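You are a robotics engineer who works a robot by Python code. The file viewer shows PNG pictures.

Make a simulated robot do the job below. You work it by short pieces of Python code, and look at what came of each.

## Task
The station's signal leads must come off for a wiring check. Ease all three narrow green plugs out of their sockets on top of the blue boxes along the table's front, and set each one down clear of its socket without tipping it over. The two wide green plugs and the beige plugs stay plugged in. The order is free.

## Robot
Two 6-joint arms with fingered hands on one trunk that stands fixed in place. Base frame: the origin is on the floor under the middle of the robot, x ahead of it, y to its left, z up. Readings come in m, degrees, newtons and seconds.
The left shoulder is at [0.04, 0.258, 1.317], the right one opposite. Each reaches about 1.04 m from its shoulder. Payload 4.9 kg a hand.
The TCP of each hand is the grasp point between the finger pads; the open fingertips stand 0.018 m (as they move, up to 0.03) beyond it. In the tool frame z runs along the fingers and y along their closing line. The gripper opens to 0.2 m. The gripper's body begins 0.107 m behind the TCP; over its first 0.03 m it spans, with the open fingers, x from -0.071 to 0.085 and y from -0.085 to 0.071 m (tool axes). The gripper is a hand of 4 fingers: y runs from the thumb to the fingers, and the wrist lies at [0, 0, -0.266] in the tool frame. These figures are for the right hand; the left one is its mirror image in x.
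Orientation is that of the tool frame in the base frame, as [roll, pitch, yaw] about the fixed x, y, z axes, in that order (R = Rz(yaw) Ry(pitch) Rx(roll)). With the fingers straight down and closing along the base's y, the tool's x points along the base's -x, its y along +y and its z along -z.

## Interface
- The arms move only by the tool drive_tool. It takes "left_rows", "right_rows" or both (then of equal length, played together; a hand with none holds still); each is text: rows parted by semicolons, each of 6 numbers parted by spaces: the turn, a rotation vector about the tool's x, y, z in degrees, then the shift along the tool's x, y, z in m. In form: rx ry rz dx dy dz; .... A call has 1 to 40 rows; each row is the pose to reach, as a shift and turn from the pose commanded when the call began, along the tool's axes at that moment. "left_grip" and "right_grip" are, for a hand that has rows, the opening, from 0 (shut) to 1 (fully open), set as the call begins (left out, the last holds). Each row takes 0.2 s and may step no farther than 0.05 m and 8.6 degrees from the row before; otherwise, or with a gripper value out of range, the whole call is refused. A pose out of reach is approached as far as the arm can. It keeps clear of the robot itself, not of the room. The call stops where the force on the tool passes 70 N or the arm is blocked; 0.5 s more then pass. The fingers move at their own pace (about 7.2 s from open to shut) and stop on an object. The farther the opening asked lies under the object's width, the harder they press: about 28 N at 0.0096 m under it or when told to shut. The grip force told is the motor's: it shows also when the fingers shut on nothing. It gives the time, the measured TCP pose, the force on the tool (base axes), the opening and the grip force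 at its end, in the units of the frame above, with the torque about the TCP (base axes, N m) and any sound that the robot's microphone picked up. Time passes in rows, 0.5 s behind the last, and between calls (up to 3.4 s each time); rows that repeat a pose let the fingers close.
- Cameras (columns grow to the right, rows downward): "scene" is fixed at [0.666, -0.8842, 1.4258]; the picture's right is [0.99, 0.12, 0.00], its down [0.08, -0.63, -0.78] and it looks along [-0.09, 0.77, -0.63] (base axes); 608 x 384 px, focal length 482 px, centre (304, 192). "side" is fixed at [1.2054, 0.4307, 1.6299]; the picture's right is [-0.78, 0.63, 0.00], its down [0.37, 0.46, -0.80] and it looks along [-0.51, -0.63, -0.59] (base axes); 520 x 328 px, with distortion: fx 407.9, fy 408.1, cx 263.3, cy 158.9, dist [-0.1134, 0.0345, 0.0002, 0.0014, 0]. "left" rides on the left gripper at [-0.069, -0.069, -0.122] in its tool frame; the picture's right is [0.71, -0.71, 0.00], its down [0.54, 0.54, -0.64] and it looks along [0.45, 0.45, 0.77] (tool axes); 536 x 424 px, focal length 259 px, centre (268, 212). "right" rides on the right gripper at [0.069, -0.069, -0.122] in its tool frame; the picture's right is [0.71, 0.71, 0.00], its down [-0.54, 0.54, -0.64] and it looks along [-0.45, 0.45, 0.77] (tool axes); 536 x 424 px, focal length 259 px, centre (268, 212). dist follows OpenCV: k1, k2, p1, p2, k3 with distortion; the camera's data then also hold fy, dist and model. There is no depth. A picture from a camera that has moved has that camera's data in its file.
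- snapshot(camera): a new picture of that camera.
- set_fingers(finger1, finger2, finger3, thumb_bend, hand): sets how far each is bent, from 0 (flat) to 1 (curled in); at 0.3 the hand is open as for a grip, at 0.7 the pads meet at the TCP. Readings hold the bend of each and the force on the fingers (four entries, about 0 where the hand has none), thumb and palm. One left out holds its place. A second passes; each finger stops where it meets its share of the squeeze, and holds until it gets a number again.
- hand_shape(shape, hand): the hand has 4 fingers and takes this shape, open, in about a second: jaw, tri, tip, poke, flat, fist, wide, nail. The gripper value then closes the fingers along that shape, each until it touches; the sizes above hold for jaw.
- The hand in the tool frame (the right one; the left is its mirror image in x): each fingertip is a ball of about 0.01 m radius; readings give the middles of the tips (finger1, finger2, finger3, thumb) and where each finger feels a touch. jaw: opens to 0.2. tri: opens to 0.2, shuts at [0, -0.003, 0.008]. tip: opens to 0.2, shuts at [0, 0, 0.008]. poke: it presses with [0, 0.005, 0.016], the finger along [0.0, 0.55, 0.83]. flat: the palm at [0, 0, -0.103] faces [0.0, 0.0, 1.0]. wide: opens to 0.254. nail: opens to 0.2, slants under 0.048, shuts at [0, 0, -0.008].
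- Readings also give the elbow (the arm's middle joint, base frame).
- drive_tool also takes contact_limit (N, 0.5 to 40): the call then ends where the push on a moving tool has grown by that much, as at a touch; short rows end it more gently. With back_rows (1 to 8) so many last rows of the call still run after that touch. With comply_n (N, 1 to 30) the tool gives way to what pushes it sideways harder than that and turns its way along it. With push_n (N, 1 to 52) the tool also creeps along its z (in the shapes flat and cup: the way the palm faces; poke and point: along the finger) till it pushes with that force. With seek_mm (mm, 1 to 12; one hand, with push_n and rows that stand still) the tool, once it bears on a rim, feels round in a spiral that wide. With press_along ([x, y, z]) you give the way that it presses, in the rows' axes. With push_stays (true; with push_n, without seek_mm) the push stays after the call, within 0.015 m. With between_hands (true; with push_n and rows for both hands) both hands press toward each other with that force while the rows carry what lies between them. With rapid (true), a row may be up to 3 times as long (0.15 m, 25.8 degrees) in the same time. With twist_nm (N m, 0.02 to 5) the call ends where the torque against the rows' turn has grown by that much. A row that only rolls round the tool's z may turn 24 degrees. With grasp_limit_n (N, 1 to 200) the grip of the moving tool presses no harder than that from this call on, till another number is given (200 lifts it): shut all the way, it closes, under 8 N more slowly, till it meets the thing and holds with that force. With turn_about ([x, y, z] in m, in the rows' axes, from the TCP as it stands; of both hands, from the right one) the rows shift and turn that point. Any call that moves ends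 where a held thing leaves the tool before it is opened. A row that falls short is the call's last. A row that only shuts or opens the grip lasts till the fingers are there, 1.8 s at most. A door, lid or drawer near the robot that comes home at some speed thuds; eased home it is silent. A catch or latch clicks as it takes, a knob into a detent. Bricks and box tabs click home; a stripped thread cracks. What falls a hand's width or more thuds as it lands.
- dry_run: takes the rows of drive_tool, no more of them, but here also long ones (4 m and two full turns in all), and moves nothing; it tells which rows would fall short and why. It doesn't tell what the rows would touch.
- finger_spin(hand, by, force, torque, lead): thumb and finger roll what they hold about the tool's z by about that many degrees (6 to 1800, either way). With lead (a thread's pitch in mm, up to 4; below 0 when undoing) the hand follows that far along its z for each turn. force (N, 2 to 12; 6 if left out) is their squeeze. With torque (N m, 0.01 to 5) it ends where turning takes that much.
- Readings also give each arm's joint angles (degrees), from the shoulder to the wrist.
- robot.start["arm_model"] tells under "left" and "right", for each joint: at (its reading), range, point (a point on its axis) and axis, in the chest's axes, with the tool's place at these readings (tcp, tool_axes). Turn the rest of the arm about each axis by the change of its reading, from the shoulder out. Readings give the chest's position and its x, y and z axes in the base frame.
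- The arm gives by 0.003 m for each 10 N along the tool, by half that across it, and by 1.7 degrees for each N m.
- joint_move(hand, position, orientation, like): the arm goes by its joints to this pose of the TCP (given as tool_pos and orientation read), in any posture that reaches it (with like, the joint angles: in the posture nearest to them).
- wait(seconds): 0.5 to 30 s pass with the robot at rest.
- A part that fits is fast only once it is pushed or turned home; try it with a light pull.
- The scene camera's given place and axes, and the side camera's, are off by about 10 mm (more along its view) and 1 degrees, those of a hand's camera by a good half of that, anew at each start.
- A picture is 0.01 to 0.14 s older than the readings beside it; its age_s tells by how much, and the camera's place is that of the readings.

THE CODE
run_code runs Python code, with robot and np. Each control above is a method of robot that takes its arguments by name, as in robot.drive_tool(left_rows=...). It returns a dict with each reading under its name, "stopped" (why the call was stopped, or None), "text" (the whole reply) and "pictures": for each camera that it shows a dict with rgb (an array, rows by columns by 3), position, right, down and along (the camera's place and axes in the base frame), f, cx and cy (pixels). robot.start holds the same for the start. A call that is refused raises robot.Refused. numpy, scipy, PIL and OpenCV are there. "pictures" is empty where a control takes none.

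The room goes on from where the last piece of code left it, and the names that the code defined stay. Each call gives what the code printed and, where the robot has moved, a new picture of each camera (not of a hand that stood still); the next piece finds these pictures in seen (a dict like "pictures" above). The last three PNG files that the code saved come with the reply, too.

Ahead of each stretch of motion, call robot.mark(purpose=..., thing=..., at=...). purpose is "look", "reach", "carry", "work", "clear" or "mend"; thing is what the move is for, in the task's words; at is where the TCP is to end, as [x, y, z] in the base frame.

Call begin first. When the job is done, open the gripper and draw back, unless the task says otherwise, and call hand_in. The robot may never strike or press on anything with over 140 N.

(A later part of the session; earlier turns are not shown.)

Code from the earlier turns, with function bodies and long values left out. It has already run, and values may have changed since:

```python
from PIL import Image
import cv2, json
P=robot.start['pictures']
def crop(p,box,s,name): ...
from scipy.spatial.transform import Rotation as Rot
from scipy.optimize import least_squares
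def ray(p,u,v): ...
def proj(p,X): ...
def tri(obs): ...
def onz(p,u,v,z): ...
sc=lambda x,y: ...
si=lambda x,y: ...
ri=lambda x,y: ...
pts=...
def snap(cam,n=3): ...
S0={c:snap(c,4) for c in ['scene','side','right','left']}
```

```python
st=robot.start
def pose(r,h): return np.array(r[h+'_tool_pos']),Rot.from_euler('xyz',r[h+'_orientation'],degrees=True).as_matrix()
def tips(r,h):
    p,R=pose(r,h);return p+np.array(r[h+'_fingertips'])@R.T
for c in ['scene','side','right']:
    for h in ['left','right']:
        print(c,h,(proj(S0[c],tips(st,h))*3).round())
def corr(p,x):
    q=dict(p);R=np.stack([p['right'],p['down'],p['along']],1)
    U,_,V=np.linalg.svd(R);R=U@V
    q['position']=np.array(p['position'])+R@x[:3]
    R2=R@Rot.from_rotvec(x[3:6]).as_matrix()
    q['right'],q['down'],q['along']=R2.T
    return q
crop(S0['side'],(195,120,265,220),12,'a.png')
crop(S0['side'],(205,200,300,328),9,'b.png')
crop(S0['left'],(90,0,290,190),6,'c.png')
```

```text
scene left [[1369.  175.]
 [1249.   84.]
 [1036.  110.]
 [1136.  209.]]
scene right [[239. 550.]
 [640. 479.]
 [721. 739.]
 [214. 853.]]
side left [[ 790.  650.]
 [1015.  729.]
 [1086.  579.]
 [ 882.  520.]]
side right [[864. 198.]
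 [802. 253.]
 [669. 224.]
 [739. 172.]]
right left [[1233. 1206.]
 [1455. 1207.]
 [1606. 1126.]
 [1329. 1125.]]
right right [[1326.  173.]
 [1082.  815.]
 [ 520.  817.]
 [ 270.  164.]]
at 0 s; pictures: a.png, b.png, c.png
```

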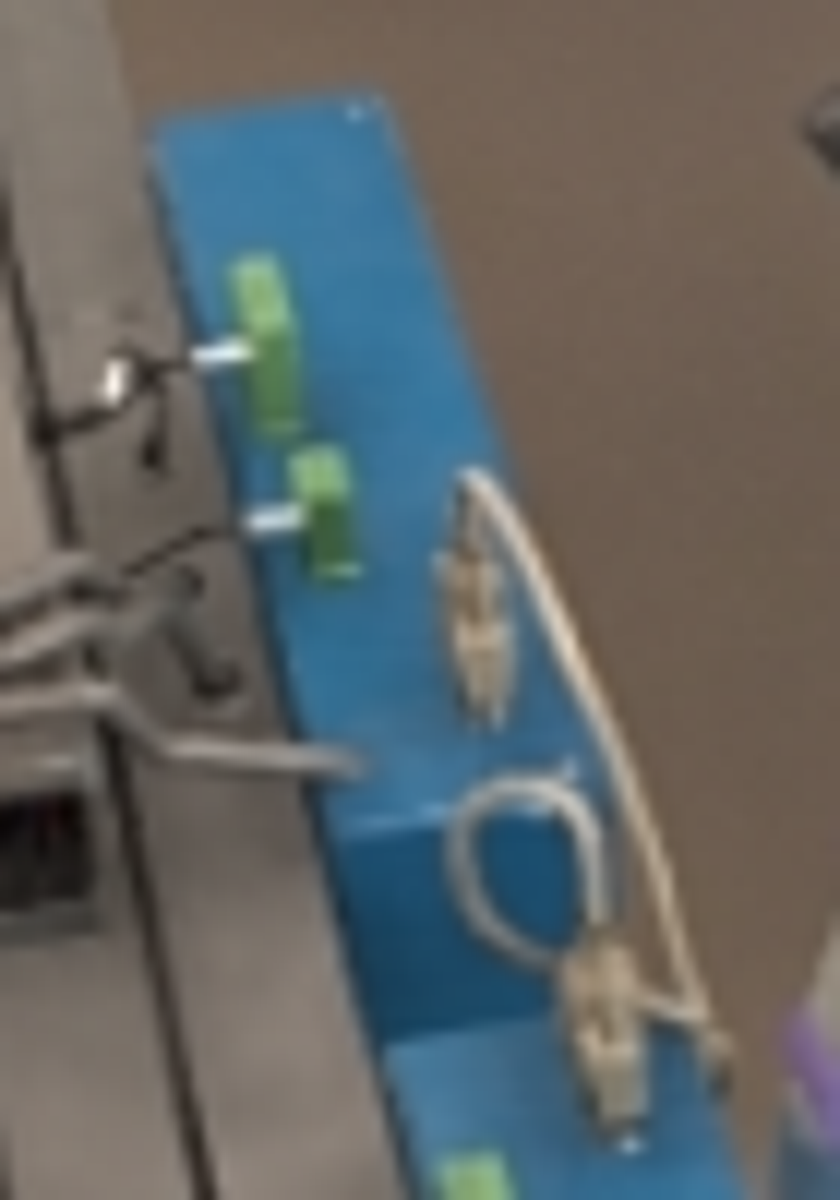

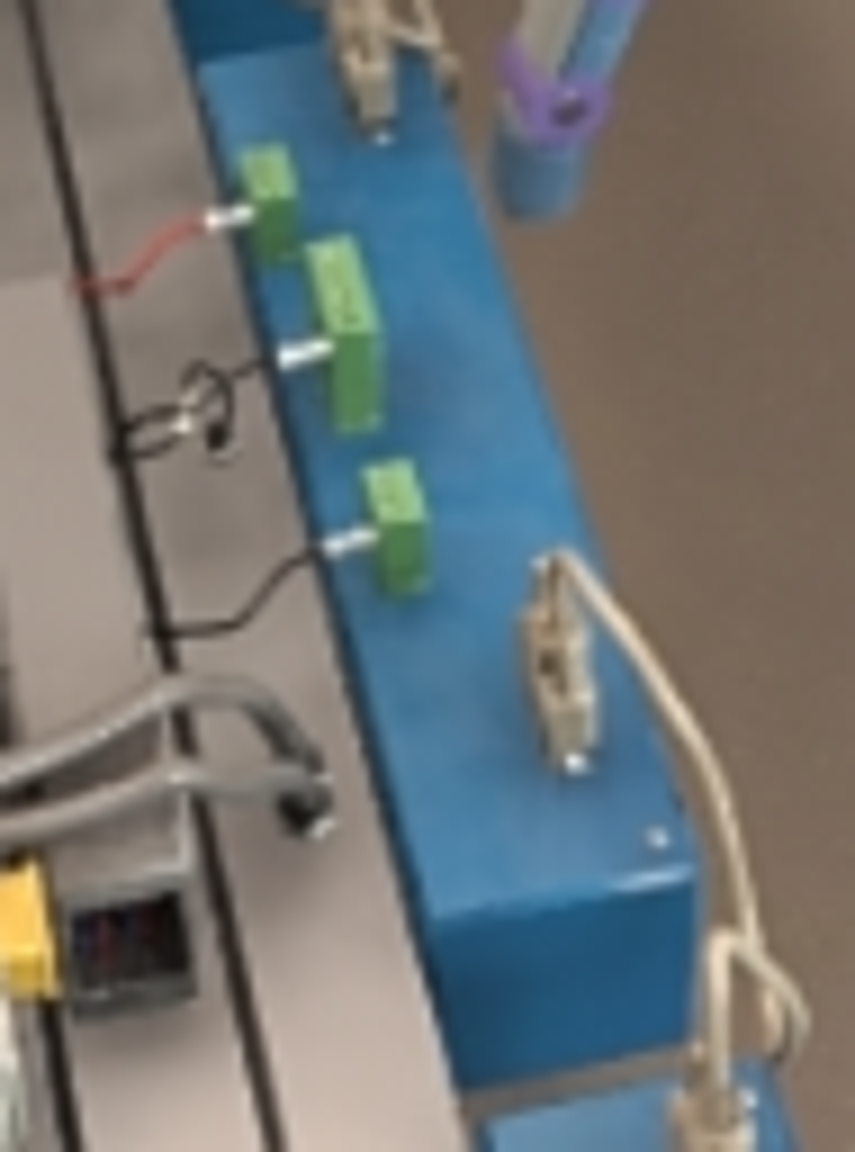

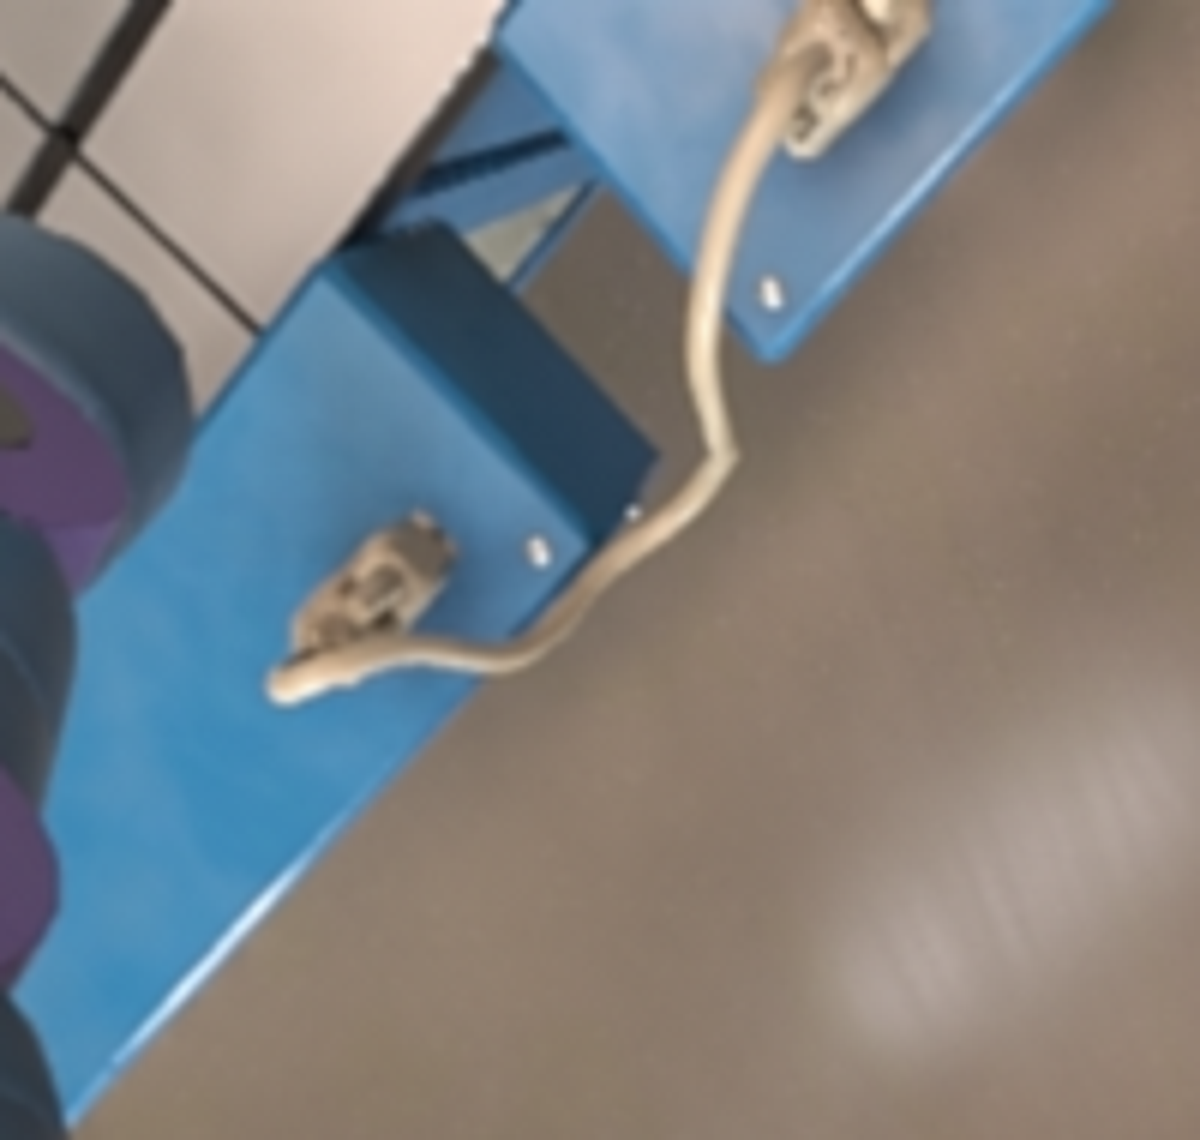

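```python
VIEWS={'sc0':('scene',S0['scene']),'si0':('side',S0['side']),'r0':('right',S0['right']),'l0':('left',S0['left'])}
OBS=[]  # name, view, u, v, sigma
def add(view,ox,oy,s,d,sig=0.5):
    for n,(x,y) in d.items(): OBS.append((n,view,ox+x/s,oy+y/s,sig))
KNOWN={}
for h in ['left','right']:
    for i,t in enumerate(tips(st,h)): KNOWN[h[0]+'t%d'%i]=t
add('sc0',0,0,3,{'lt0':(1399,179),'lt1':(1269,91),'lt2':(1051,120),'lt3':(1158,215),'rt2':(744,772),'rt3':(194,898)},1.2)
add('si0',0,0,3,{'lt0':(794,657),'lt1':(1022,736),'lt2':(1090,584),'rt0':(866,199),'rt1':(803,256),'rt2':(668,227),'rt3':(739,174)},0.8)
add('r0',0,0,3,{'rt1':(1093,822),'rt2':(524,826)},1.5)
add('sc0',300,330,14,{'A':(364,360)})
add('sc0',390,175,12,{'B':(275,718),'W2':(388,375),'C':(540,185)})
add('r0',185,135,12,{'A':(706,672),'W1':(288,372)})
add('si0',195,120,12,{'A':(320,472),'W1':(262,297),'s1n':(355,110),'s1f':(567,770),'c1nb':(150,122),'c1fb':(338,838)})
add('si0',205,200,9,{'B':(270,172),'W2':(344,286),'C':(395,492),'s2f':(657,836),'c2fb':(430,920),'c2nb':(200,66)})
add('l0',90,0,6,{'s2f':(770,293),'s3n':(538,551),'c2fb':(497,38),'c3nb':(320,268),'tx':(68,140)})
add('r0',0,0,3,{'s1n':(458,163),'s1f':(894,605),'c1nb':(367,241),'s2n':(977,688)})
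add('r0',170,120,5,{'c1fb':(532,499),'c2nb':(646,597),'W2':(868,812),'B':(772,724)},0.8)
add('sc0',290,150,5,{'s2n':(359,558),'c1fb':(414,832),'c2nb':(520,665),'c2fb':(849,128),'c3nb':(888,68),'s3n':(756,7),'tx':(1022,96)})
add('sc0',0,0,3,{'bolt1':(639,942)}); add('si0',0,0,3,{'bolt1':(1081,920)})
def BA(verbose=True):
    cams=['scene','side','right','left']
    names=sorted({o[0] for o in OBS}-set(KNOWN))
    names=[n for n in names if sum(o[0]==n for o in OBS)>1]
    X0=[tri([(VIEWS[o[1]][1],o[2],o[3]) for o in OBS if o[0]==n])[0] for n in names]
    ob=[o for o in OBS if o[0] in names or o[0] in KNOWN]
    def res(x):
        C={c:x[6*i:6*i+6] for i,c in enumerate(cams)}
        V={k:corr(p,C[c]) for k,(c,p) in VIEWS.items()}
        X=dict(zip(names,x[24:].reshape(-1,3)));X.update(KNOWN)
        r=[(proj(V[v],X[n])-[u,w])/s for n,v,u,w,s in ob]
        for c in cams:
            k=1 if c in('scene','side') else .55
            r.append(C[c]/(k*np.array([.007,.007,.012,.012,.012,.012])))
        return np.concatenate(r)
    s=least_squares(res,np.concatenate([np.zeros(24),np.ravel(X0)]),loss='soft_l1',f_scale=2)
    x=s.x;C={c:x[6*i:6*i+6] for i,c in enumerate(cams)};X=dict(zip(names,x[24:].reshape(-1,3)))
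    sd=np.sqrt(np.diag(np.linalg.inv(s.jac.T@s.jac)))[24:].reshape(-1,3)
    if verbose:
        print(C)
        for n,d in zip(names,sd):print(n,X[n],d)
        r=s.fun[:2*len(ob)].reshape(-1,2)
        for o,e in zip(ob,r):
            if np.linalg.norm(e)>1.8:print('res',o[:2],e*o[4])
    return C,X
C,X=BA()
for a,b in [('s1n','s3n'),('c1nb','c3nb'),('A','C'),('s1n','s1f'),('s2n','s2f')]:
    d=X[b]-X[a];print(a,b,np.degrees(np.arctan2(d[1],d[0])),np.linalg.norm(d))
```

```text
{'scene': array([-0.0183, -0.0026,  0.0356,  0.0095,  0.0121, -0.0078]), 'side': array([-0.0155, -0.0064, -0.0085, -0.003 ,  0.0109, -0.0077]), 'right': array([-0.0011, -0.0025,  0.0033, -0.0061,  0.0001,  0.0104]), 'left': array([-0.0013,  0.0031, -0.0084, -0.0004, -0.0047, -0.0024])}
A [ 0.6384 -0.4914  0.8359] [0.0014 0.0012 0.0018]
B [ 0.7665 -0.2406  0.8351] [0.0016 0.0016 0.0016]
C [ 0.8151 -0.115   0.839 ] [0.0017 0.0017 0.0017]
W1 [ 0.6094 -0.5628  0.8432] [0.0018 0.0014 0.0024]
W2 [ 0.7849 -0.1782  0.8494] [0.0016 0.0016 0.0015]
bolt1 [ 0.2944 -0.0108  0.2352] [0.0067 0.0047 0.0075]
c1fb [ 0.7029 -0.3944  0.8033] [0.0016 0.0015 0.0019]
c1nb [ 0.5499 -0.7173  0.8006] [0.002  0.0021 0.0033]
c2fb [ 0.8803 -0.0163  0.8081] [0.0019 0.0018 0.002 ]
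c2nb [ 0.737  -0.3223  0.802 ] [0.0017 0.0016 0.0018]
c3nb [0.9083 0.0397 0.8018] [0.0023 0.0024 0.0027]
s1f [ 0.6398 -0.3771  0.8054] [0.0018 0.0016 0.0019]
s1n [ 0.4971 -0.6813  0.8029] [0.0019 0.0019 0.0034]
s2f [0.8181 0.002  0.8107] [0.0019 0.0018 0.0027]
s2n [ 0.6839 -0.2838  0.804 ] [0.0018 0.0024 0.0027]
s3n [0.8531 0.0767 0.804 ] [0.0021 0.0028 0.003 ]
tx [0.9648 0.0418 0.7902] [0.0026 0.0025 0.0029]
res ('lt2', 'sc0') [ 1.1987 -2.2527]
res ('lt0', 'si0') [ 1.6336 -0.8209]
res ('rt2', 'si0') [ 1.7228 -0.1437]
res ('B', 'r0') [0.0443 2.1654]
res ('tx', 'sc0') [-0.9317  0.1518]
res ('bolt1', 'sc0') [0.9698 0.6368]
res ('bolt1', 'si0') [10.4045 -0.8359]
s1n s3n 64.84254488450051 0.8373764805237321
c1nb c3nb 64.66443335876347 0.8375461777661358
A C 64.85388565155698 0.4158284741680636
s1n s1f 64.86514442694356 0.33600665596718127
s2n s2f 64.83942158314484 0.31585699364617603
at 0 s; pictures: none, as the robot has not moved
```

```python
OBS[:]=[o for o in OBS if o[0]!='bolt1' and o[:2]!=('B','r0')]
C,X=BA()
V={k:corr(p,C[c]) for k,(c,p) in VIEWS.items()}
ang=np.radians(64.8);U=np.array([np.cos(ang),np.sin(ang),0]);N=np.array([np.sin(ang),-np.cos(ang),0]);Z=np.array([0,0,1.])
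O=X['A']*[1,1,0]
L=lambda p:np.stack([(p-O)@N,(p-O)@U,(p-O)@Z],-1)
Wd=lambda n,u,z:O+n*N+u*U+z*Z
for n in X:print(n,L(X[n]))
s3=lambda x,y:(V['sc0'],x/3,y/3);i3=lambda x,y:(V['si0'],x/3,y/3);r3=lambda x,y:(V['r0'],x/3,y/3)
for k,o in {'reg1 top':[s3(1500,720),i3(525,494),r3(745,990)],'reg2 top':[s3(1682,315),i3(573,888)],
 'beige1 cable top':[s3(1030,800),i3(703,480)],'beige2 loop top':[s3(1146,664),i3(716,556),r3(975,810)],'beige3 cable top':[s3(1305,425),i3(802,785)],
 'Blead':[s3(1355,746),i3(641,696)],'Clead':[s3(1420,610),i3(665,811)],'tube end':[s3(1072,971),i3(676,552)],'tube foot':[s3(1072,1105),i3(638,530)],
 'duct2 near top front':[s3(1378,697),i3(638,693)],'post':[s3(1626,775),i3(464,512),r3(695,1003)]}.items():
    x,e=tri(o);print(k,L(x),e)
for q in [(248,402),(364,468),(476,318),(360,252)]: print(L(onz(V['sc0'],300+q[0]/14,330+q[1]/14,X['A'][2])))
for z in [.8,.803,.806,.81]:print(z,L(onz(V['sc0'],300+356/14,330+660/14,z)),L(onz(V['sc0'],300+356/14,330+632/14,z)))
```

```text
{'scene': array([-0.0083,  0.0014,  0.0303,  0.0165, -0.0028,  0.008 ]), 'side': array([-0.002 , -0.0039,  0.0042, -0.0001, -0.    ,  0.0042]), 'right': array([-0.0011, -0.0019,  0.0025, -0.0017, -0.0024,  0.0061]), 'left': array([ 0.0016, -0.0001, -0.0072,  0.0023,  0.0003, -0.001 ])}
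A [ 0.636  -0.4938  0.8376] [0.0013 0.0012 0.0017]
B [ 0.7639 -0.2438  0.8367] [0.0015 0.0016 0.0015]
C [ 0.8119 -0.1186  0.8396] [0.0015 0.0016 0.0016]
W1 [ 0.6078 -0.5647  0.8451] [0.0017 0.0013 0.0023]
W2 [ 0.782  -0.1813  0.8498] [0.0014 0.0015 0.0015]
c1fb [ 0.6997 -0.3974  0.8048] [0.0015 0.0014 0.0018]
c1nb [ 0.5488 -0.7191  0.8034] [0.0018 0.0021 0.0032]
c2fb [ 0.8762 -0.021   0.8083] [0.0017 0.0017 0.0018]
c2nb [ 0.7336 -0.3256  0.8032] [0.0015 0.0015 0.0017]
c3nb [0.9034 0.0342 0.8026] [0.002  0.0022 0.0026]
s1f [ 0.638  -0.3799  0.806 ] [0.0017 0.0015 0.0019]
s1n [ 0.4964 -0.6835  0.8048] [0.0018 0.0019 0.0032]
s2f [ 0.8147 -0.0029  0.8098] [0.0017 0.0017 0.0026]
s2n [ 0.6801 -0.2877  0.8066] [0.0016 0.0024 0.0026]
s3n [0.8483 0.0699 0.8067] [0.0019 0.0026 0.0028]
tx [0.9598 0.0367 0.7896] [0.0023 0.0023 0.0027]
res ('c3nb', 'sc0') [ 0.9781 -0.0824]
A [0.     0.     0.8376]
B [0.0093 0.2806 0.8367]
C [-0.0006  0.4144  0.8396]
W1 [ 0.0046 -0.0762  0.8451]
W2 [-0.0009  0.3449  0.8498]
c1fb [0.0165 0.1143 0.8048]
c1nb [ 0.017  -0.241   0.8034]
c2fb [0.016  0.53   0.8083]
c2nb [0.0167 0.1938 0.8032]
c3nb [0.0171 0.5915 0.8026]
s1f [-0.0467  0.1039  0.806 ]
s1n [-0.0456 -0.2311  0.8048]
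s2f [-0.0473  0.5202  0.8098]
s2n [-0.0479  0.2053  0.8066]
s3n [-0.0479  0.6004  0.8067]
tx [0.0671 0.6178 0.7896]
reg1 top [0.1473 0.1807 0.9762] [array([-0.2, -0.1]), array([-0.3, -0.1]), array([ 0.3, -0.2])]
reg2 top [0.1489 0.6009 0.9767] [array([-0.7, -0.1]), array([-0.6,  0.1])]
beige1 cable top [-0.0284  0.0988  0.9014] [array([1.2, 0.8]), array([ 0.6, -0.3])]
beige2 loop top [-0.0213  0.2147  0.899 ] [array([1.7, 2.1]), array([ 1.5, -0.4]), array([-0.1,  0.9])]
beige3 cable top [-0.0329  0.4894  0.895 ] [array([2., 1.]), array([ 1.7, -0.8])]
Blead [0.0728 0.2995 0.8211] [array([-0.5, -0.2]), array([-0.3,  0.1])]
Clead [0.071  0.434  0.8243] [array([0.6, 0.2]), array([ 0.4, -0.1])]
tube end [0.004  0.0894 0.8058] [array([0.6, 0.4]), array([ 0.3, -0.1])]
tube foot [0.0358 0.0299 0.7952] [array([1.1, 0.7]), array([ 0.5, -0.2])]
duct2 near top front [0.0759 0.3183 0.8451] [array([-0.2, -0.1]), array([-0.2,  0. ])]
post [0.2005 0.1846 0.9681] [array([0.7, 0. ]), array([0.5, 0.1]), array([-0.4,  0.2])]
[-0.0072 -0.0096  0.8376]
[ 0.0056 -0.0099  0.8376]
[0.0067 0.0095 0.8376]
[-0.0063  0.01    0.8376]
0.8 [ 0.0041 -0.0075  0.8   ] [ 0.0027 -0.0049  0.8   ]
0.803 [ 0.005  -0.0091  0.803 ] [ 0.0035 -0.0065  0.803 ]
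0.806 [ 0.0058 -0.0106  0.806 ] [ 0.0044 -0.0081  0.806 ]
0.81 [ 0.007  -0.0127  0.81  ] [ 0.0055 -0.0102  0.81  ]
at 0 s; pictures: none, as the robot has not moved
```

```python
def Rlean(th):
    t=np.radians(th);z=-Z*np.cos(t)+N*np.sin(t);y=U;return np.stack([np.cross(y,z),y,z],1)
CMD={h:pose(st,h) for h in ['left','right']}
def rowstr(h,poses):
    p0,R0=CMD[h]
    return '; '.join(' '.join('%.5f'%v for v in np.r_[Rot.from_matrix(R0.T@R).as_rotvec(degrees=True),R0.T@(p-p0)]) for p,R in poses)
for th in [10,15,20,25]:
    print(th,robot.dry_run(right_rows=rowstr('right',[(Wd(-.02,0,.9),Rlean(th)),(Wd(0,0,.833),Rlean(th)),(Wd(0,0,.95),Rlean(th)),(Wd(0,.28,.95),Rlean(th)),(Wd(0.01,.28,.833),Rlean(th)),(Wd(0,.414,.833),Rlean(th))]))['text'])
robot.mark(purpose='reach',thing='first narrow green plug',at=list(Wd(0,0,.833)))
r=robot.hand_shape(shape='tip',hand='right');print(r['text'])
```

```text
10 right hand would fall short: row 1, 2, 3, 4, 5, 6 (row 1: joint 2 at its end (1 is at the shoulder); short by 0.027 m and 1.0 degrees; no clear posture reaches the last pose from here; it does with the tool turned by [10.0, -28.0, 4.0] degrees about the base axes)
right fingertips at the last pose, as now bent (base frame): [[0.715, -0.074, 0.807], [0.859, -0.021, 0.826], [0.91, -0.165, 0.845], [0.766, -0.219, 0.826]]
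15 right hand would fall short: row 1, 2, 3, 4, 5, 6 (row 1: joint 2 at its end (1 is at the shoulder); short by 0.015 m and 1.0 degrees; no clear posture reaches the last pose from here; it does with the tool turned by [26.0, -12.0, 8.0] degrees about the base axes)
right fingertips at the last pose, as now bent (base frame): [[0.718, -0.075, 0.798], [0.859, -0.021, 0.827], [0.908, -0.164, 0.855], [0.766, -0.219, 0.827]]
20 right hand would fall short: row 1, 2, 3, 4, 5, 6 (row 1: joint 2 at its end (1 is at the shoulder); short by 0.006 m and 0.0 degrees; no clear posture reaches the last pose from here; it does with the tool turned by [13.0, -6.0, 5.0] degrees about the base axes)
right fingertips at the last pose, as now bent (base frame): [[0.721, -0.076, 0.789], [0.86, -0.021, 0.827], [0.906, -0.163, 0.864], [0.767, -0.219, 0.827]]
25 right hand would fall short: row 1, 2, 3, 4, 5, 6 (row 1: joint 2, 6 at its end (1 is at the shoulder); short by 0.011 m and 2.0 degrees; no clear posture reaches the last pose from here; it does with the tool turned by [25.0, -12.0, 13.0] degrees about the base axes)
right fingertips at the last pose, as now bent (base frame): [[0.725, -0.078, 0.781], [0.86, -0.021, 0.827], [0.904, -0.162, 0.873], [0.768, -0.22, 0.827]]
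clock: 0.9
left_tool_pos: [0.738, 0.0181, 1.0668]
left_orientation: [180.0, -0.1, 159.7]
left_ft_force: [-0.1, 1.0, -0.3]
left_ft_torque: [-0.02, 0.01, -0.01]
left_grip_width: 0.1997
left_gripper_force: 0.1
left_shape: jaw
left_bend: [0.3, 0.3, 0.3, 0.3]
left_finger forces: [0.1, 0.0, 0.0, 0.0, 0.1, 0.0]
left_fingertips: [[-0.1098, 0.0001, 0.0079], [-0.0004, 0.1102, 0.0076], [0.1114, 0.0002, 0.0079], [-0.0004, -0.1099, 0.0085]]
left_joint angles: [66.6, -20.8, 0.0, 45.1, 51.5, -148.2, 145.7]
left_elbow: [0.3697, 0.1261, 1.208]
right_tool_pos: [0.4624, -0.5253, 1.0953]
right_orientation: [-180.0, 0.0, 159.6]
right_ft_force: [0.0, 0.1, 0.2]
right_ft_torque: [0.06, 0.02, 0.0]
right_grip_width: 0.1999
right_gripper_force: 0.1
right_shape: tip
right_bend: [0.0, 0.3, 0.0, 0.3]
right_finger forces: [0.1, 0.1, 0.0, 0.0, 0.0, 0.1]
right_fingertips: [[0.1432, 0.0004, -0.0114], [0.0008, 0.108, 0.0082], [-0.1445, 0.0005, -0.011], [0.0001, -0.1099, 0.0076]]
right_joint angles: [-2.5, 103.4, 0.0, 109.0, -109.1, 100.4, 97.9]
right_elbow: [0.0769, -0.6203, 1.4022]
chest position: [-0.0005, 0.0007, 1.3171]
chest axes: [[1.0, 0.0, 0.0], [0.0, 1.0, 0.0], [0.0, 0.0, 1.0]]
at 1 s; pictures: scene, side
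```

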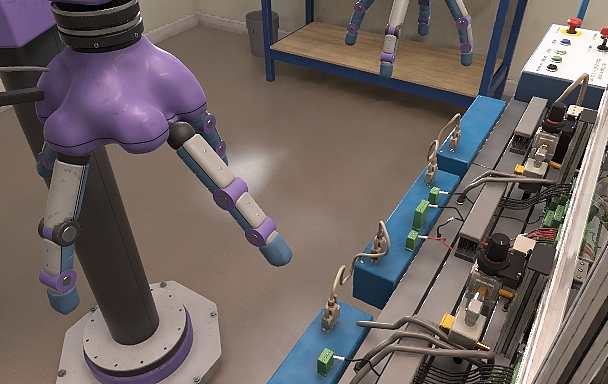

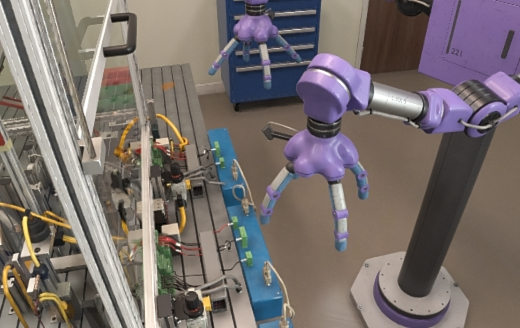

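```python
AM=st['arm_model'];CH=np.array(st['chest position'])
def fk(h,q,full=False):
    m=AM[h];R=np.eye(3);t=np.zeros(3);pts=[]
    for i in range(7):
        a=np.array(m['axis'][i]);p=np.array(m['point'][i]);pts.append(R@p+t+CH)
        if i==2:continue
        Ri=Rot.from_rotvec(a/np.linalg.norm(a)*np.radians(q[i]-m['at'][i])).as_matrix()
        t=t+R@(p-Ri@p);R=R@Ri
    out=(R@m['tcp']+t+CH,R@np.array(m['tool_axes']).T)
    return out+(np.array(pts),) if full else out
def ik(h,p,R,q0):
    rg=np.delete(np.array(AM[h]['range']),2,0)
    def f(x):
        a,B=fk(h,np.insert(x,2,0));return np.r_[(a-p)*1000,Rot.from_matrix(B.T@R).as_rotvec()*300]
    s=least_squares(f,np.clip(np.delete(q0,2),rg[:,0]+.01,rg[:,1]-.01),bounds=(rg[:,0],rg[:,1]),max_nfev=40)
    return np.insert(s.x,2,0),np.linalg.norm(s.fun)
rng=np.random.default_rng(0)
def allik(h,p,R,n=16):
    rg=np.array(AM[h]['range']);out=[]
    for i in range(n):
        q,e=ik(h,p,R,rng.uniform(rg[:,0],rg[:,1]))
        if e<.5 and not any(abs(q-o).max()<2 for o in out):out.append(q)
    return out
for nm,(n,u) in {'A':(0,0),'B':(.009,.28),'C':(0,.414)}.items():
  for th in [15,25,35,45]:
    for h in ['right','left']:
      if nm=='A' and h=='left':continue
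      for flip in [0,1]:
        R=Rlean(th)@(np.diag([-1,-1,1]) if flip else np.eye(3))
        print(nm,th,h,flip,[(q.round().astype(int).tolist(),fk(h,q,True)[2][3].round(2).tolist()) for q in allik(h,Wd(n,u,.833),R,10)])
```

```text
A 15 right 0 [([20, 28, 0, 84, 57, -111, -33], [0.18, -0.43, 1.02])]
A 15 right 1 [([20, 28, 0, 84, 57, -111, 147], [0.18, -0.43, 1.02])]
A 25 right 0 [([12, 29, 0, 92, 48, -98, -34], [0.14, -0.44, 1.0])]
A 25 right 1 [([12, 29, 0, 92, 48, -98, 146], [0.14, -0.44, 1.0])]
A 35 right 0 [([5, 29, 0, 98, 37, -85, -35], [0.1, -0.44, 1.0])]
A 35 right 1 [([5, 29, 0, 98, 37, -85, 145], [0.1, -0.44, 1.0])]
A 45 right 0 [([-1, 28, 0, 101, 24, -71, -35], [0.07, -0.43, 0.99])]
A 45 right 1 [([-1, 28, 0, 101, 24, -71, 145], [0.07, -0.43, 0.99])]
B 15 right 0 [([40, -4, 0, 60, 137, 105, 84], [0.3, -0.23, 1.05])]
B 15 right 1 [([40, -4, 0, 60, 23, -105, 150], [0.3, -0.23, 1.05]), ([40, -4, 0, 60, 137, 105, -96], [0.3, -0.23, 1.05])]
B 15 left 0 []
B 15 left 1 []
B 25 right 0 [([33, -6, 0, 70, 134, 96, 88], [0.27, -0.22, 1.02]), ([33, -6, 0, 70, 12, -96, -34], [0.27, -0.22, 1.02])]
B 25 right 1 [([33, -6, 0, 70, 134, 96, -92], [0.27, -0.22, 1.02]), ([33, -6, 0, 70, 12, -96, 146], [0.27, -0.22, 1.02])]
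B 25 left 0 []
B 25 left 1 []
B 35 right 0 [([26, -9, 0, 76, 131, 84, 94], [0.23, -0.2, 1.0]), ([26, -9, 0, 76, 0, -84, -37], [0.23, -0.2, 1.0])]
B 35 right 1 [([26, -9, 0, 76, 0, -84, 143], [0.23, -0.2, 1.0]), ([26, -9, 0, 76, 131, 84, -86], [0.23, -0.2, 1.0])]
B 35 left 0 []
B 35 left 1 []
B 45 right 0 [([20, -11, 0, 79, -13, -71, -39], [0.2, -0.18, 0.98]), ([20, -11, 0, 79, 128, 71, 102], [0.2, -0.18, 0.98])]
B 45 right 1 [([20, -11, 0, 79, -13, -71, 141], [0.2, -0.18, 0.98])]
B 45 left 0 []
B 45 left 1 []
C 15 right 0 [([58, -13, 0, 27, 10, -88, -26], [0.36, -0.17, 1.15]), ([58, -13, 0, 27, 138, 88, 103], [0.36, -0.17, 1.15])]
C 15 right 1 [([58, -13, 0, 27, 10, -88, 154], [0.36, -0.17, 1.15])]
C 15 left 0 []
C 15 left 1 []
C 25 right 0 [([46, -16, 0, 45, -1, -86, -27], [0.32, -0.16, 1.09])]
C 25 right 1 [([46, -16, 0, 45, 129, 86, -76], [0.32, -0.16, 1.09]), ([46, -16, 0, 45, -1, -86, 153], [0.32, -0.16, 1.09])]
C 25 left 0 []
C 25 left 1 []
C 35 right 0 [([38, -19, 0, 54, -15, -77, -28], [0.28, -0.14, 1.06])]
C 35 right 1 [([38, -19, 0, 54, -15, -77, 152], [0.28, -0.14, 1.06]), ([38, -19, 0, 54, 122, 77, -71], [0.28, -0.14, 1.06])]
C 35 left 0 []
C 35 left 1 []
C 45 right 0 [([32, -21, 0, 58, -29, -67, -27], [0.25, -0.12, 1.04]), ([32, -21, 0, 58, 114, 67, 117], [0.25, -0.12, 1.04])]
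C 45 right 1 [([32, -21, 0, 58, 114, 67, -63], [0.25, -0.12, 1.04]), ([32, -21, 0, 58, -29, -67, 153], [0.25, -0.12, 1.04])]
C 45 left 0 []
C 45 left 1 []
at 1 s; pictures: none, as the robot has not moved
```

```python
q0=np.array(r['right_joint angles']);ft=np.array(r['right_fingertips'])
for tgt in [(-.07,0,1.0),(-.12,0,1.0),(-.16,-.02,1.0),(-.2,-.03,1.0)]:
    q1,e=ik('right',Wd(*tgt),Rlean(20),[15,29,0,90,50,-100,-34]);print(tgt,q1.round(),e)
    a=pose(r,'right')[0];b=Wd(*tgt)
    for s in np.linspace(0,1,11):
        p,R,J=fk('right',q0+(q1-q0)*s,True);T=L(p+ft@R.T)
        t=np.clip((p-a)@(b-a)/((b-a)@(b-a)),0,1)
        print('  ',round(s,1),L(p),'max n %.3f min z %.3f dev %.3f'%(T[:,0].max(),T[:,2].min(),np.linalg.norm(p-a-t*(b-a))),R[:,2])
# frame points
for nm,q in {'handle a':(400,50),'handle b':(392,150),'handle base':(315,155),'rail':(450,800),'rail2':(437,400)}.items():
    o,d=ray(V['si0'],q[0]/3,q[1]/3);print(nm,[L(o+d*t).round(3).tolist() for t in (.5,.7,.9,1.1,1.3)])
for k,o in {'white block B':[s3(1570,730),i3(512,688),r3(828,935)],'tubes C':[s3(1465,530),i3(680,845)],'tubes A':[s3(1230,955),i3(610,538)]}.items():
    x,e=tri(o);print(k,L(x),e)
```

```text
(-0.07, 0, 1.0) [  16.   41.    0.  112.   85. -135.   -3.] 1.5692542988065995e-11
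   0.0 [-0.1451 -0.1026  1.0967] max n -0.001 min z 1.088 dev 0.002 [-0.0017 -0.0009 -1.    ]
   0.1 [-0.119   0.0092  1.1088] max n 0.013 min z 1.061 dev 0.087 [ 0.2756  0.3503 -0.8952]
   0.2 [-0.0851  0.0981  1.1734] max n 0.025 min z 1.097 dev 0.194 [ 0.5379  0.5992 -0.593 ]
   0.3 [-0.0376  0.1321  1.2626] max n 0.046 min z 1.153 dev 0.290 [ 0.7527  0.6274 -0.1994]
   0.4 [0.0203 0.1052 1.3321] max n 0.097 min z 1.218 dev 0.348 [0.9002 0.4195 0.1172]
   0.5 [0.0753 0.0405 1.3459] max n 0.135 min z 1.244 dev 0.360 [0.9725 0.0765 0.2199]
   0.6 [ 0.1087 -0.024   1.2959] max n 0.136 min z 1.202 dev 0.328 [ 0.9673 -0.242   0.0764]
   0.7 [ 0.1056 -0.0584  1.2042] max n 0.131 min z 1.112 dev 0.264 [ 0.8826 -0.4093 -0.2311]
   0.8 [ 0.064  -0.0557  1.1078] max n 0.115 min z 1.020 dev 0.177 [ 0.7234 -0.3975 -0.5645]
   0.9 [-0.0027 -0.0298  1.0367] max n 0.098 min z 0.968 dev 0.082 [ 0.5147 -0.2752 -0.812 ]
   1.0 [-0.07  0.    1.  ] max n 0.062 min z 0.962 dev 0.000 [ 0.3094 -0.1456 -0.9397]
(-0.12, 0, 1.0) [   9.   49.    0.  121.   90. -132.    4.] 5.399575370342423e-13
   0.0 [-0.1451 -0.1026  1.0967] max n -0.001 min z 1.088 dev 0.002 [-0.0017 -0.0009 -1.    ]
   0.1 [-0.1292  0.0116  1.1041] max n 0.003 min z 1.057 dev 0.084 [ 0.2498  0.3504 -0.9027]
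   0.2 [-0.1059  0.1056  1.1617] max n 0.009 min z 1.092 dev 0.191 [ 0.4912  0.6114 -0.6204]
   0.3 [-0.0669  0.1491  1.2441] max n 0.026 min z 1.142 dev 0.287 [ 0.7027  0.6662 -0.2499]
   0.4 [-0.0137  0.1349  1.31  ] max n 0.061 min z 1.202 dev 0.342 [0.8679 0.4938 0.0531]
   0.5 [0.0397 0.0821 1.3253] max n 0.100 min z 1.227 dev 0.347 [0.9703 0.1825 0.1585]
   0.6 [0.0726 0.0234 1.2808] max n 0.104 min z 1.191 dev 0.312 [ 0.9919 -0.1225  0.0321]
   0.7 [ 0.0681 -0.0143  1.196 ] max n 0.095 min z 1.108 dev 0.249 [ 0.919  -0.3016 -0.2539]
   0.8 [ 0.0234 -0.0233  1.1049] max n 0.082 min z 1.021 dev 0.168 [ 0.7546 -0.3223 -0.5715]
   0.9 [-0.0476 -0.0136  1.0362] max n 0.055 min z 0.969 dev 0.079 [ 0.531  -0.2405 -0.8125]
   1.0 [-0.12  0.    1.  ] max n 0.012 min z 0.962 dev 0.000 [ 0.3094 -0.1456 -0.9397]
(-0.16, -0.02, 1.0) [  -5.   76.    0.  128.   91. -103.    5.] 2.7930703074989195e-11
   0.0 [-0.1451 -0.1026  1.0967] max n -0.001 min z 1.088 dev 0.002 [-0.0017 -0.0009 -1.    ]
   0.1 [-0.1457  0.0016  1.0981] max n -0.011 min z 1.055 dev 0.081 [ 0.1785  0.3174 -0.9313]
   0.2 [-0.1403  0.0937  1.1365] max n -0.019 min z 1.071 dev 0.176 [ 0.3618  0.582  -0.7282]
   0.3 [-0.1187  0.1528  1.1969] max n -0.011 min z 1.112 dev 0.262 [ 0.5492  0.7063 -0.4467]
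   0.4 [-0.0788  0.1694  1.2527] max n 0.014 min z 1.151 dev 0.317 [ 0.7323  0.6547 -0.1872]
   0.5 [-0.0302  0.1485  1.2775] max n 0.045 min z 1.174 dev 0.330 [ 0.8867  0.4597 -0.0489]
   0.6 [0.0088 0.1058 1.2578] max n 0.068 min z 1.158 dev 0.305 [ 0.9753  0.2046 -0.0833]
   0.7 [0.0192 0.0596 1.1983] max n 0.076 min z 1.102 dev 0.252 [ 0.9623 -0.0172 -0.2716]
   0.8 [-0.0098  0.0225  1.1197] max n 0.064 min z 1.029 dev 0.179 [ 0.8312 -0.1454 -0.5367]
   0.9 [-0.0749 -0.0025  1.0475] max n 0.030 min z 0.975 dev 0.093 [ 0.5976 -0.1744 -0.7826]
   1.0 [-0.16 -0.02  1.  ] max n -0.028 min z 0.962 dev 0.000 [ 0.3094 -0.1456 -0.9397]
(-0.2, -0.03, 1.0) [-11.  90.   0. 133.  91. -92.  10.] 17.60545970087373
   0.0 [-0.1451 -0.1026  1.0967] max n -0.001 min z 1.088 dev 0.002 [-0.0017 -0.0009 -1.    ]
   0.1 [-0.1535 -0.0027  1.0958] max n -0.018 min z 1.055 dev 0.081 [ 0.1463  0.2981 -0.9433]
   0.2 [-0.1574  0.088   1.1258] max n -0.034 min z 1.061 dev 0.172 [ 0.2988  0.5582 -0.774 ]
   0.3 [-0.1462  0.1527  1.1752] max n -0.032 min z 1.100 dev 0.254 [ 0.4649  0.7053 -0.5352]
   0.4 [-0.116   0.1821  1.2227] max n -0.011 min z 1.131 dev 0.309 [ 0.6423  0.7021 -0.3074]
   0.5 [-0.0742  0.1771  1.246 ] max n 0.018 min z 1.149 dev 0.325 [ 0.8076  0.5632 -0.1748]
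   0.6 [-0.0371  0.1467  1.2317] max n 0.043 min z 1.136 dev 0.303 [ 0.9193  0.3461 -0.1876]
   0.7 [-0.0238  0.1036  1.1815] max n 0.051 min z 1.089 dev 0.253 [ 0.9323  0.1244 -0.3396]
   0.8 [-0.0474  0.0587  1.1112] max n 0.038 min z 1.024 dev 0.185 [ 0.8197 -0.0436 -0.5711]
   0.9 [-0.1083  0.0179  1.0435] max n 0.001 min z 0.973 dev 0.103 [ 0.5885 -0.1368 -0.7968]
   1.0 [-0.1943 -0.0181  0.9979] max n -0.061 min z 0.962 dev 0.013 [ 0.2823 -0.1721 -0.9438]
handle a [[0.156, 0.593, 1.493], [0.169, 0.402, 1.438], [0.183, 0.21, 1.383], [0.196, 0.018, 1.328], [0.21, -0.174, 1.273]]
handle b [[0.164, 0.605, 1.458], [0.181, 0.418, 1.39], [0.198, 0.231, 1.321], [0.215, 0.044, 1.252], [0.232, -0.143, 1.183]]
handle base [[0.193, 0.608, 1.461], [0.221, 0.422, 1.393], [0.249, 0.236, 1.325], [0.278, 0.05, 1.257], [0.306, -0.136, 1.189]]
rail [[0.179, 0.75, 1.253], [0.202, 0.62, 1.102], [0.225, 0.491, 0.952], [0.248, 0.362, 0.801], [0.271, 0.233, 0.65]]
rail2 [[0.162, 0.648, 1.37], [0.178, 0.478, 1.266], [0.194, 0.308, 1.162], [0.21, 0.138, 1.058], [0.226, -0.033, 0.954]]
white block B [0.1786 0.3121 0.8726] [array([2.7, 1.9]), array([ 1. , -0.6]), array([1. , 0.2])]
tubes C [0.0719 0.4919 0.8527] [array([-2. , -0.7]), array([-1.6,  0.5])]
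tubes A [0.0732 0.1052 0.8503] [array([-0.5, -0.2]), array([-0.2,  0.1])]
at 1 s; pictures: none, as the robot has not moved
```

```python
RG=Rlean(20)
def show(r,h='right'):
    p,R=pose(r,h);F=np.array(r[h+'_ft_force'])
    print('t',r['clock'],'stop',r['stopped'],'L',L(p),'rot',Rot.from_matrix(RG.T@R).as_rotvec(degrees=True).round(1),'F(n,u,z)',np.round([F@N,F@U,F[2]],1),'w',r[h+'_grip_width'],'gf',r[h+'_gripper_force'],r[h+'_finger forces'])
    print('   tips',L(tips(r,h))[[1,3]].round(4).tolist(),'q',r[h+'_joint angles'],[l for l in r['text'].split('\n') if any(w in l for w in('sound','touch','mean','heard','slip'))])
tp=Wd(-.11,0,1.0)
q1,e=ik('right',tp,RG,[15,29,0,90,50,-100,-34])
robot.mark(purpose='reach',thing='first narrow green plug',at=tp.tolist())
try:
    r=robot.joint_move(hand='right',position=tp.tolist(),orientation=Rot.from_matrix(RG).as_euler('xyz',degrees=True).tolist(),like=q1.tolist())
    CMD['right']=(tp,RG);show(r)
except robot.Refused as ex: print(ex)
```

```text
t 10.5 stop None L [-0.1107 -0.0001  1.0001] rot [-0.  -0.  -0.1] F(n,u,z) [0.6 0.5 0.2] w 0.1995 gf 0.0 [0.1, 0.1, 0.1, 0.0, 0.0, 0.0]
   tips [[-0.1089, 0.1079, 0.9921], [-0.108, -0.11, 0.9929]] q [10.3, 46.9, 0.0, 119.5, 88.8, -133.0, 2.4] []
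at 10 s; pictures: scene, right, side
```

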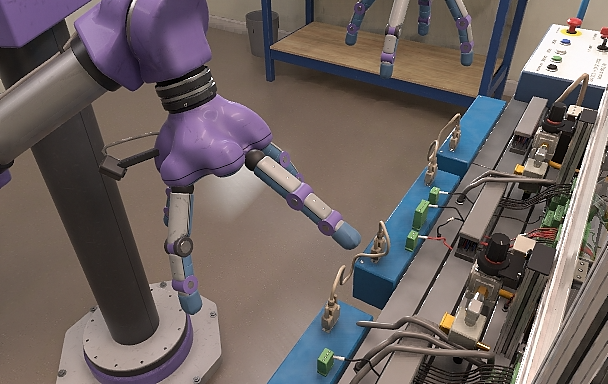

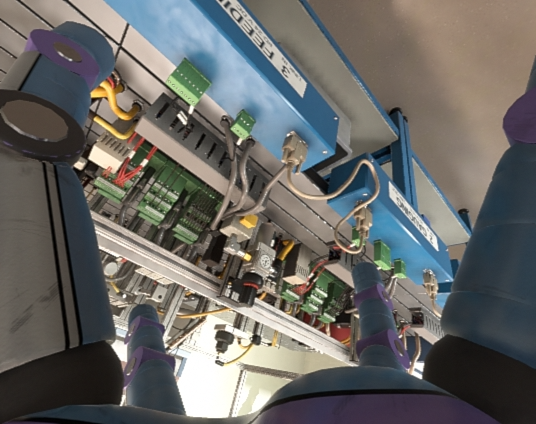

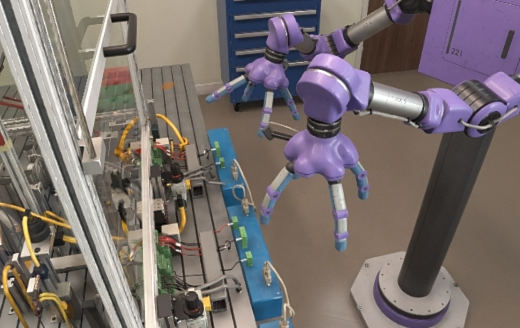

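```python
r1=r;S1={c:snap(c) for c in ['right','scene']}
crop(S1['right'],(160,45,350,215),7,'a.png')
crop(S1['right'],(310,140,470,320),7,'b.png')
crop(S1['scene'],(90,90,400,340),4,'c.png')
```

```text
at 10 s; pictures: a.png, b.png, c.png
```

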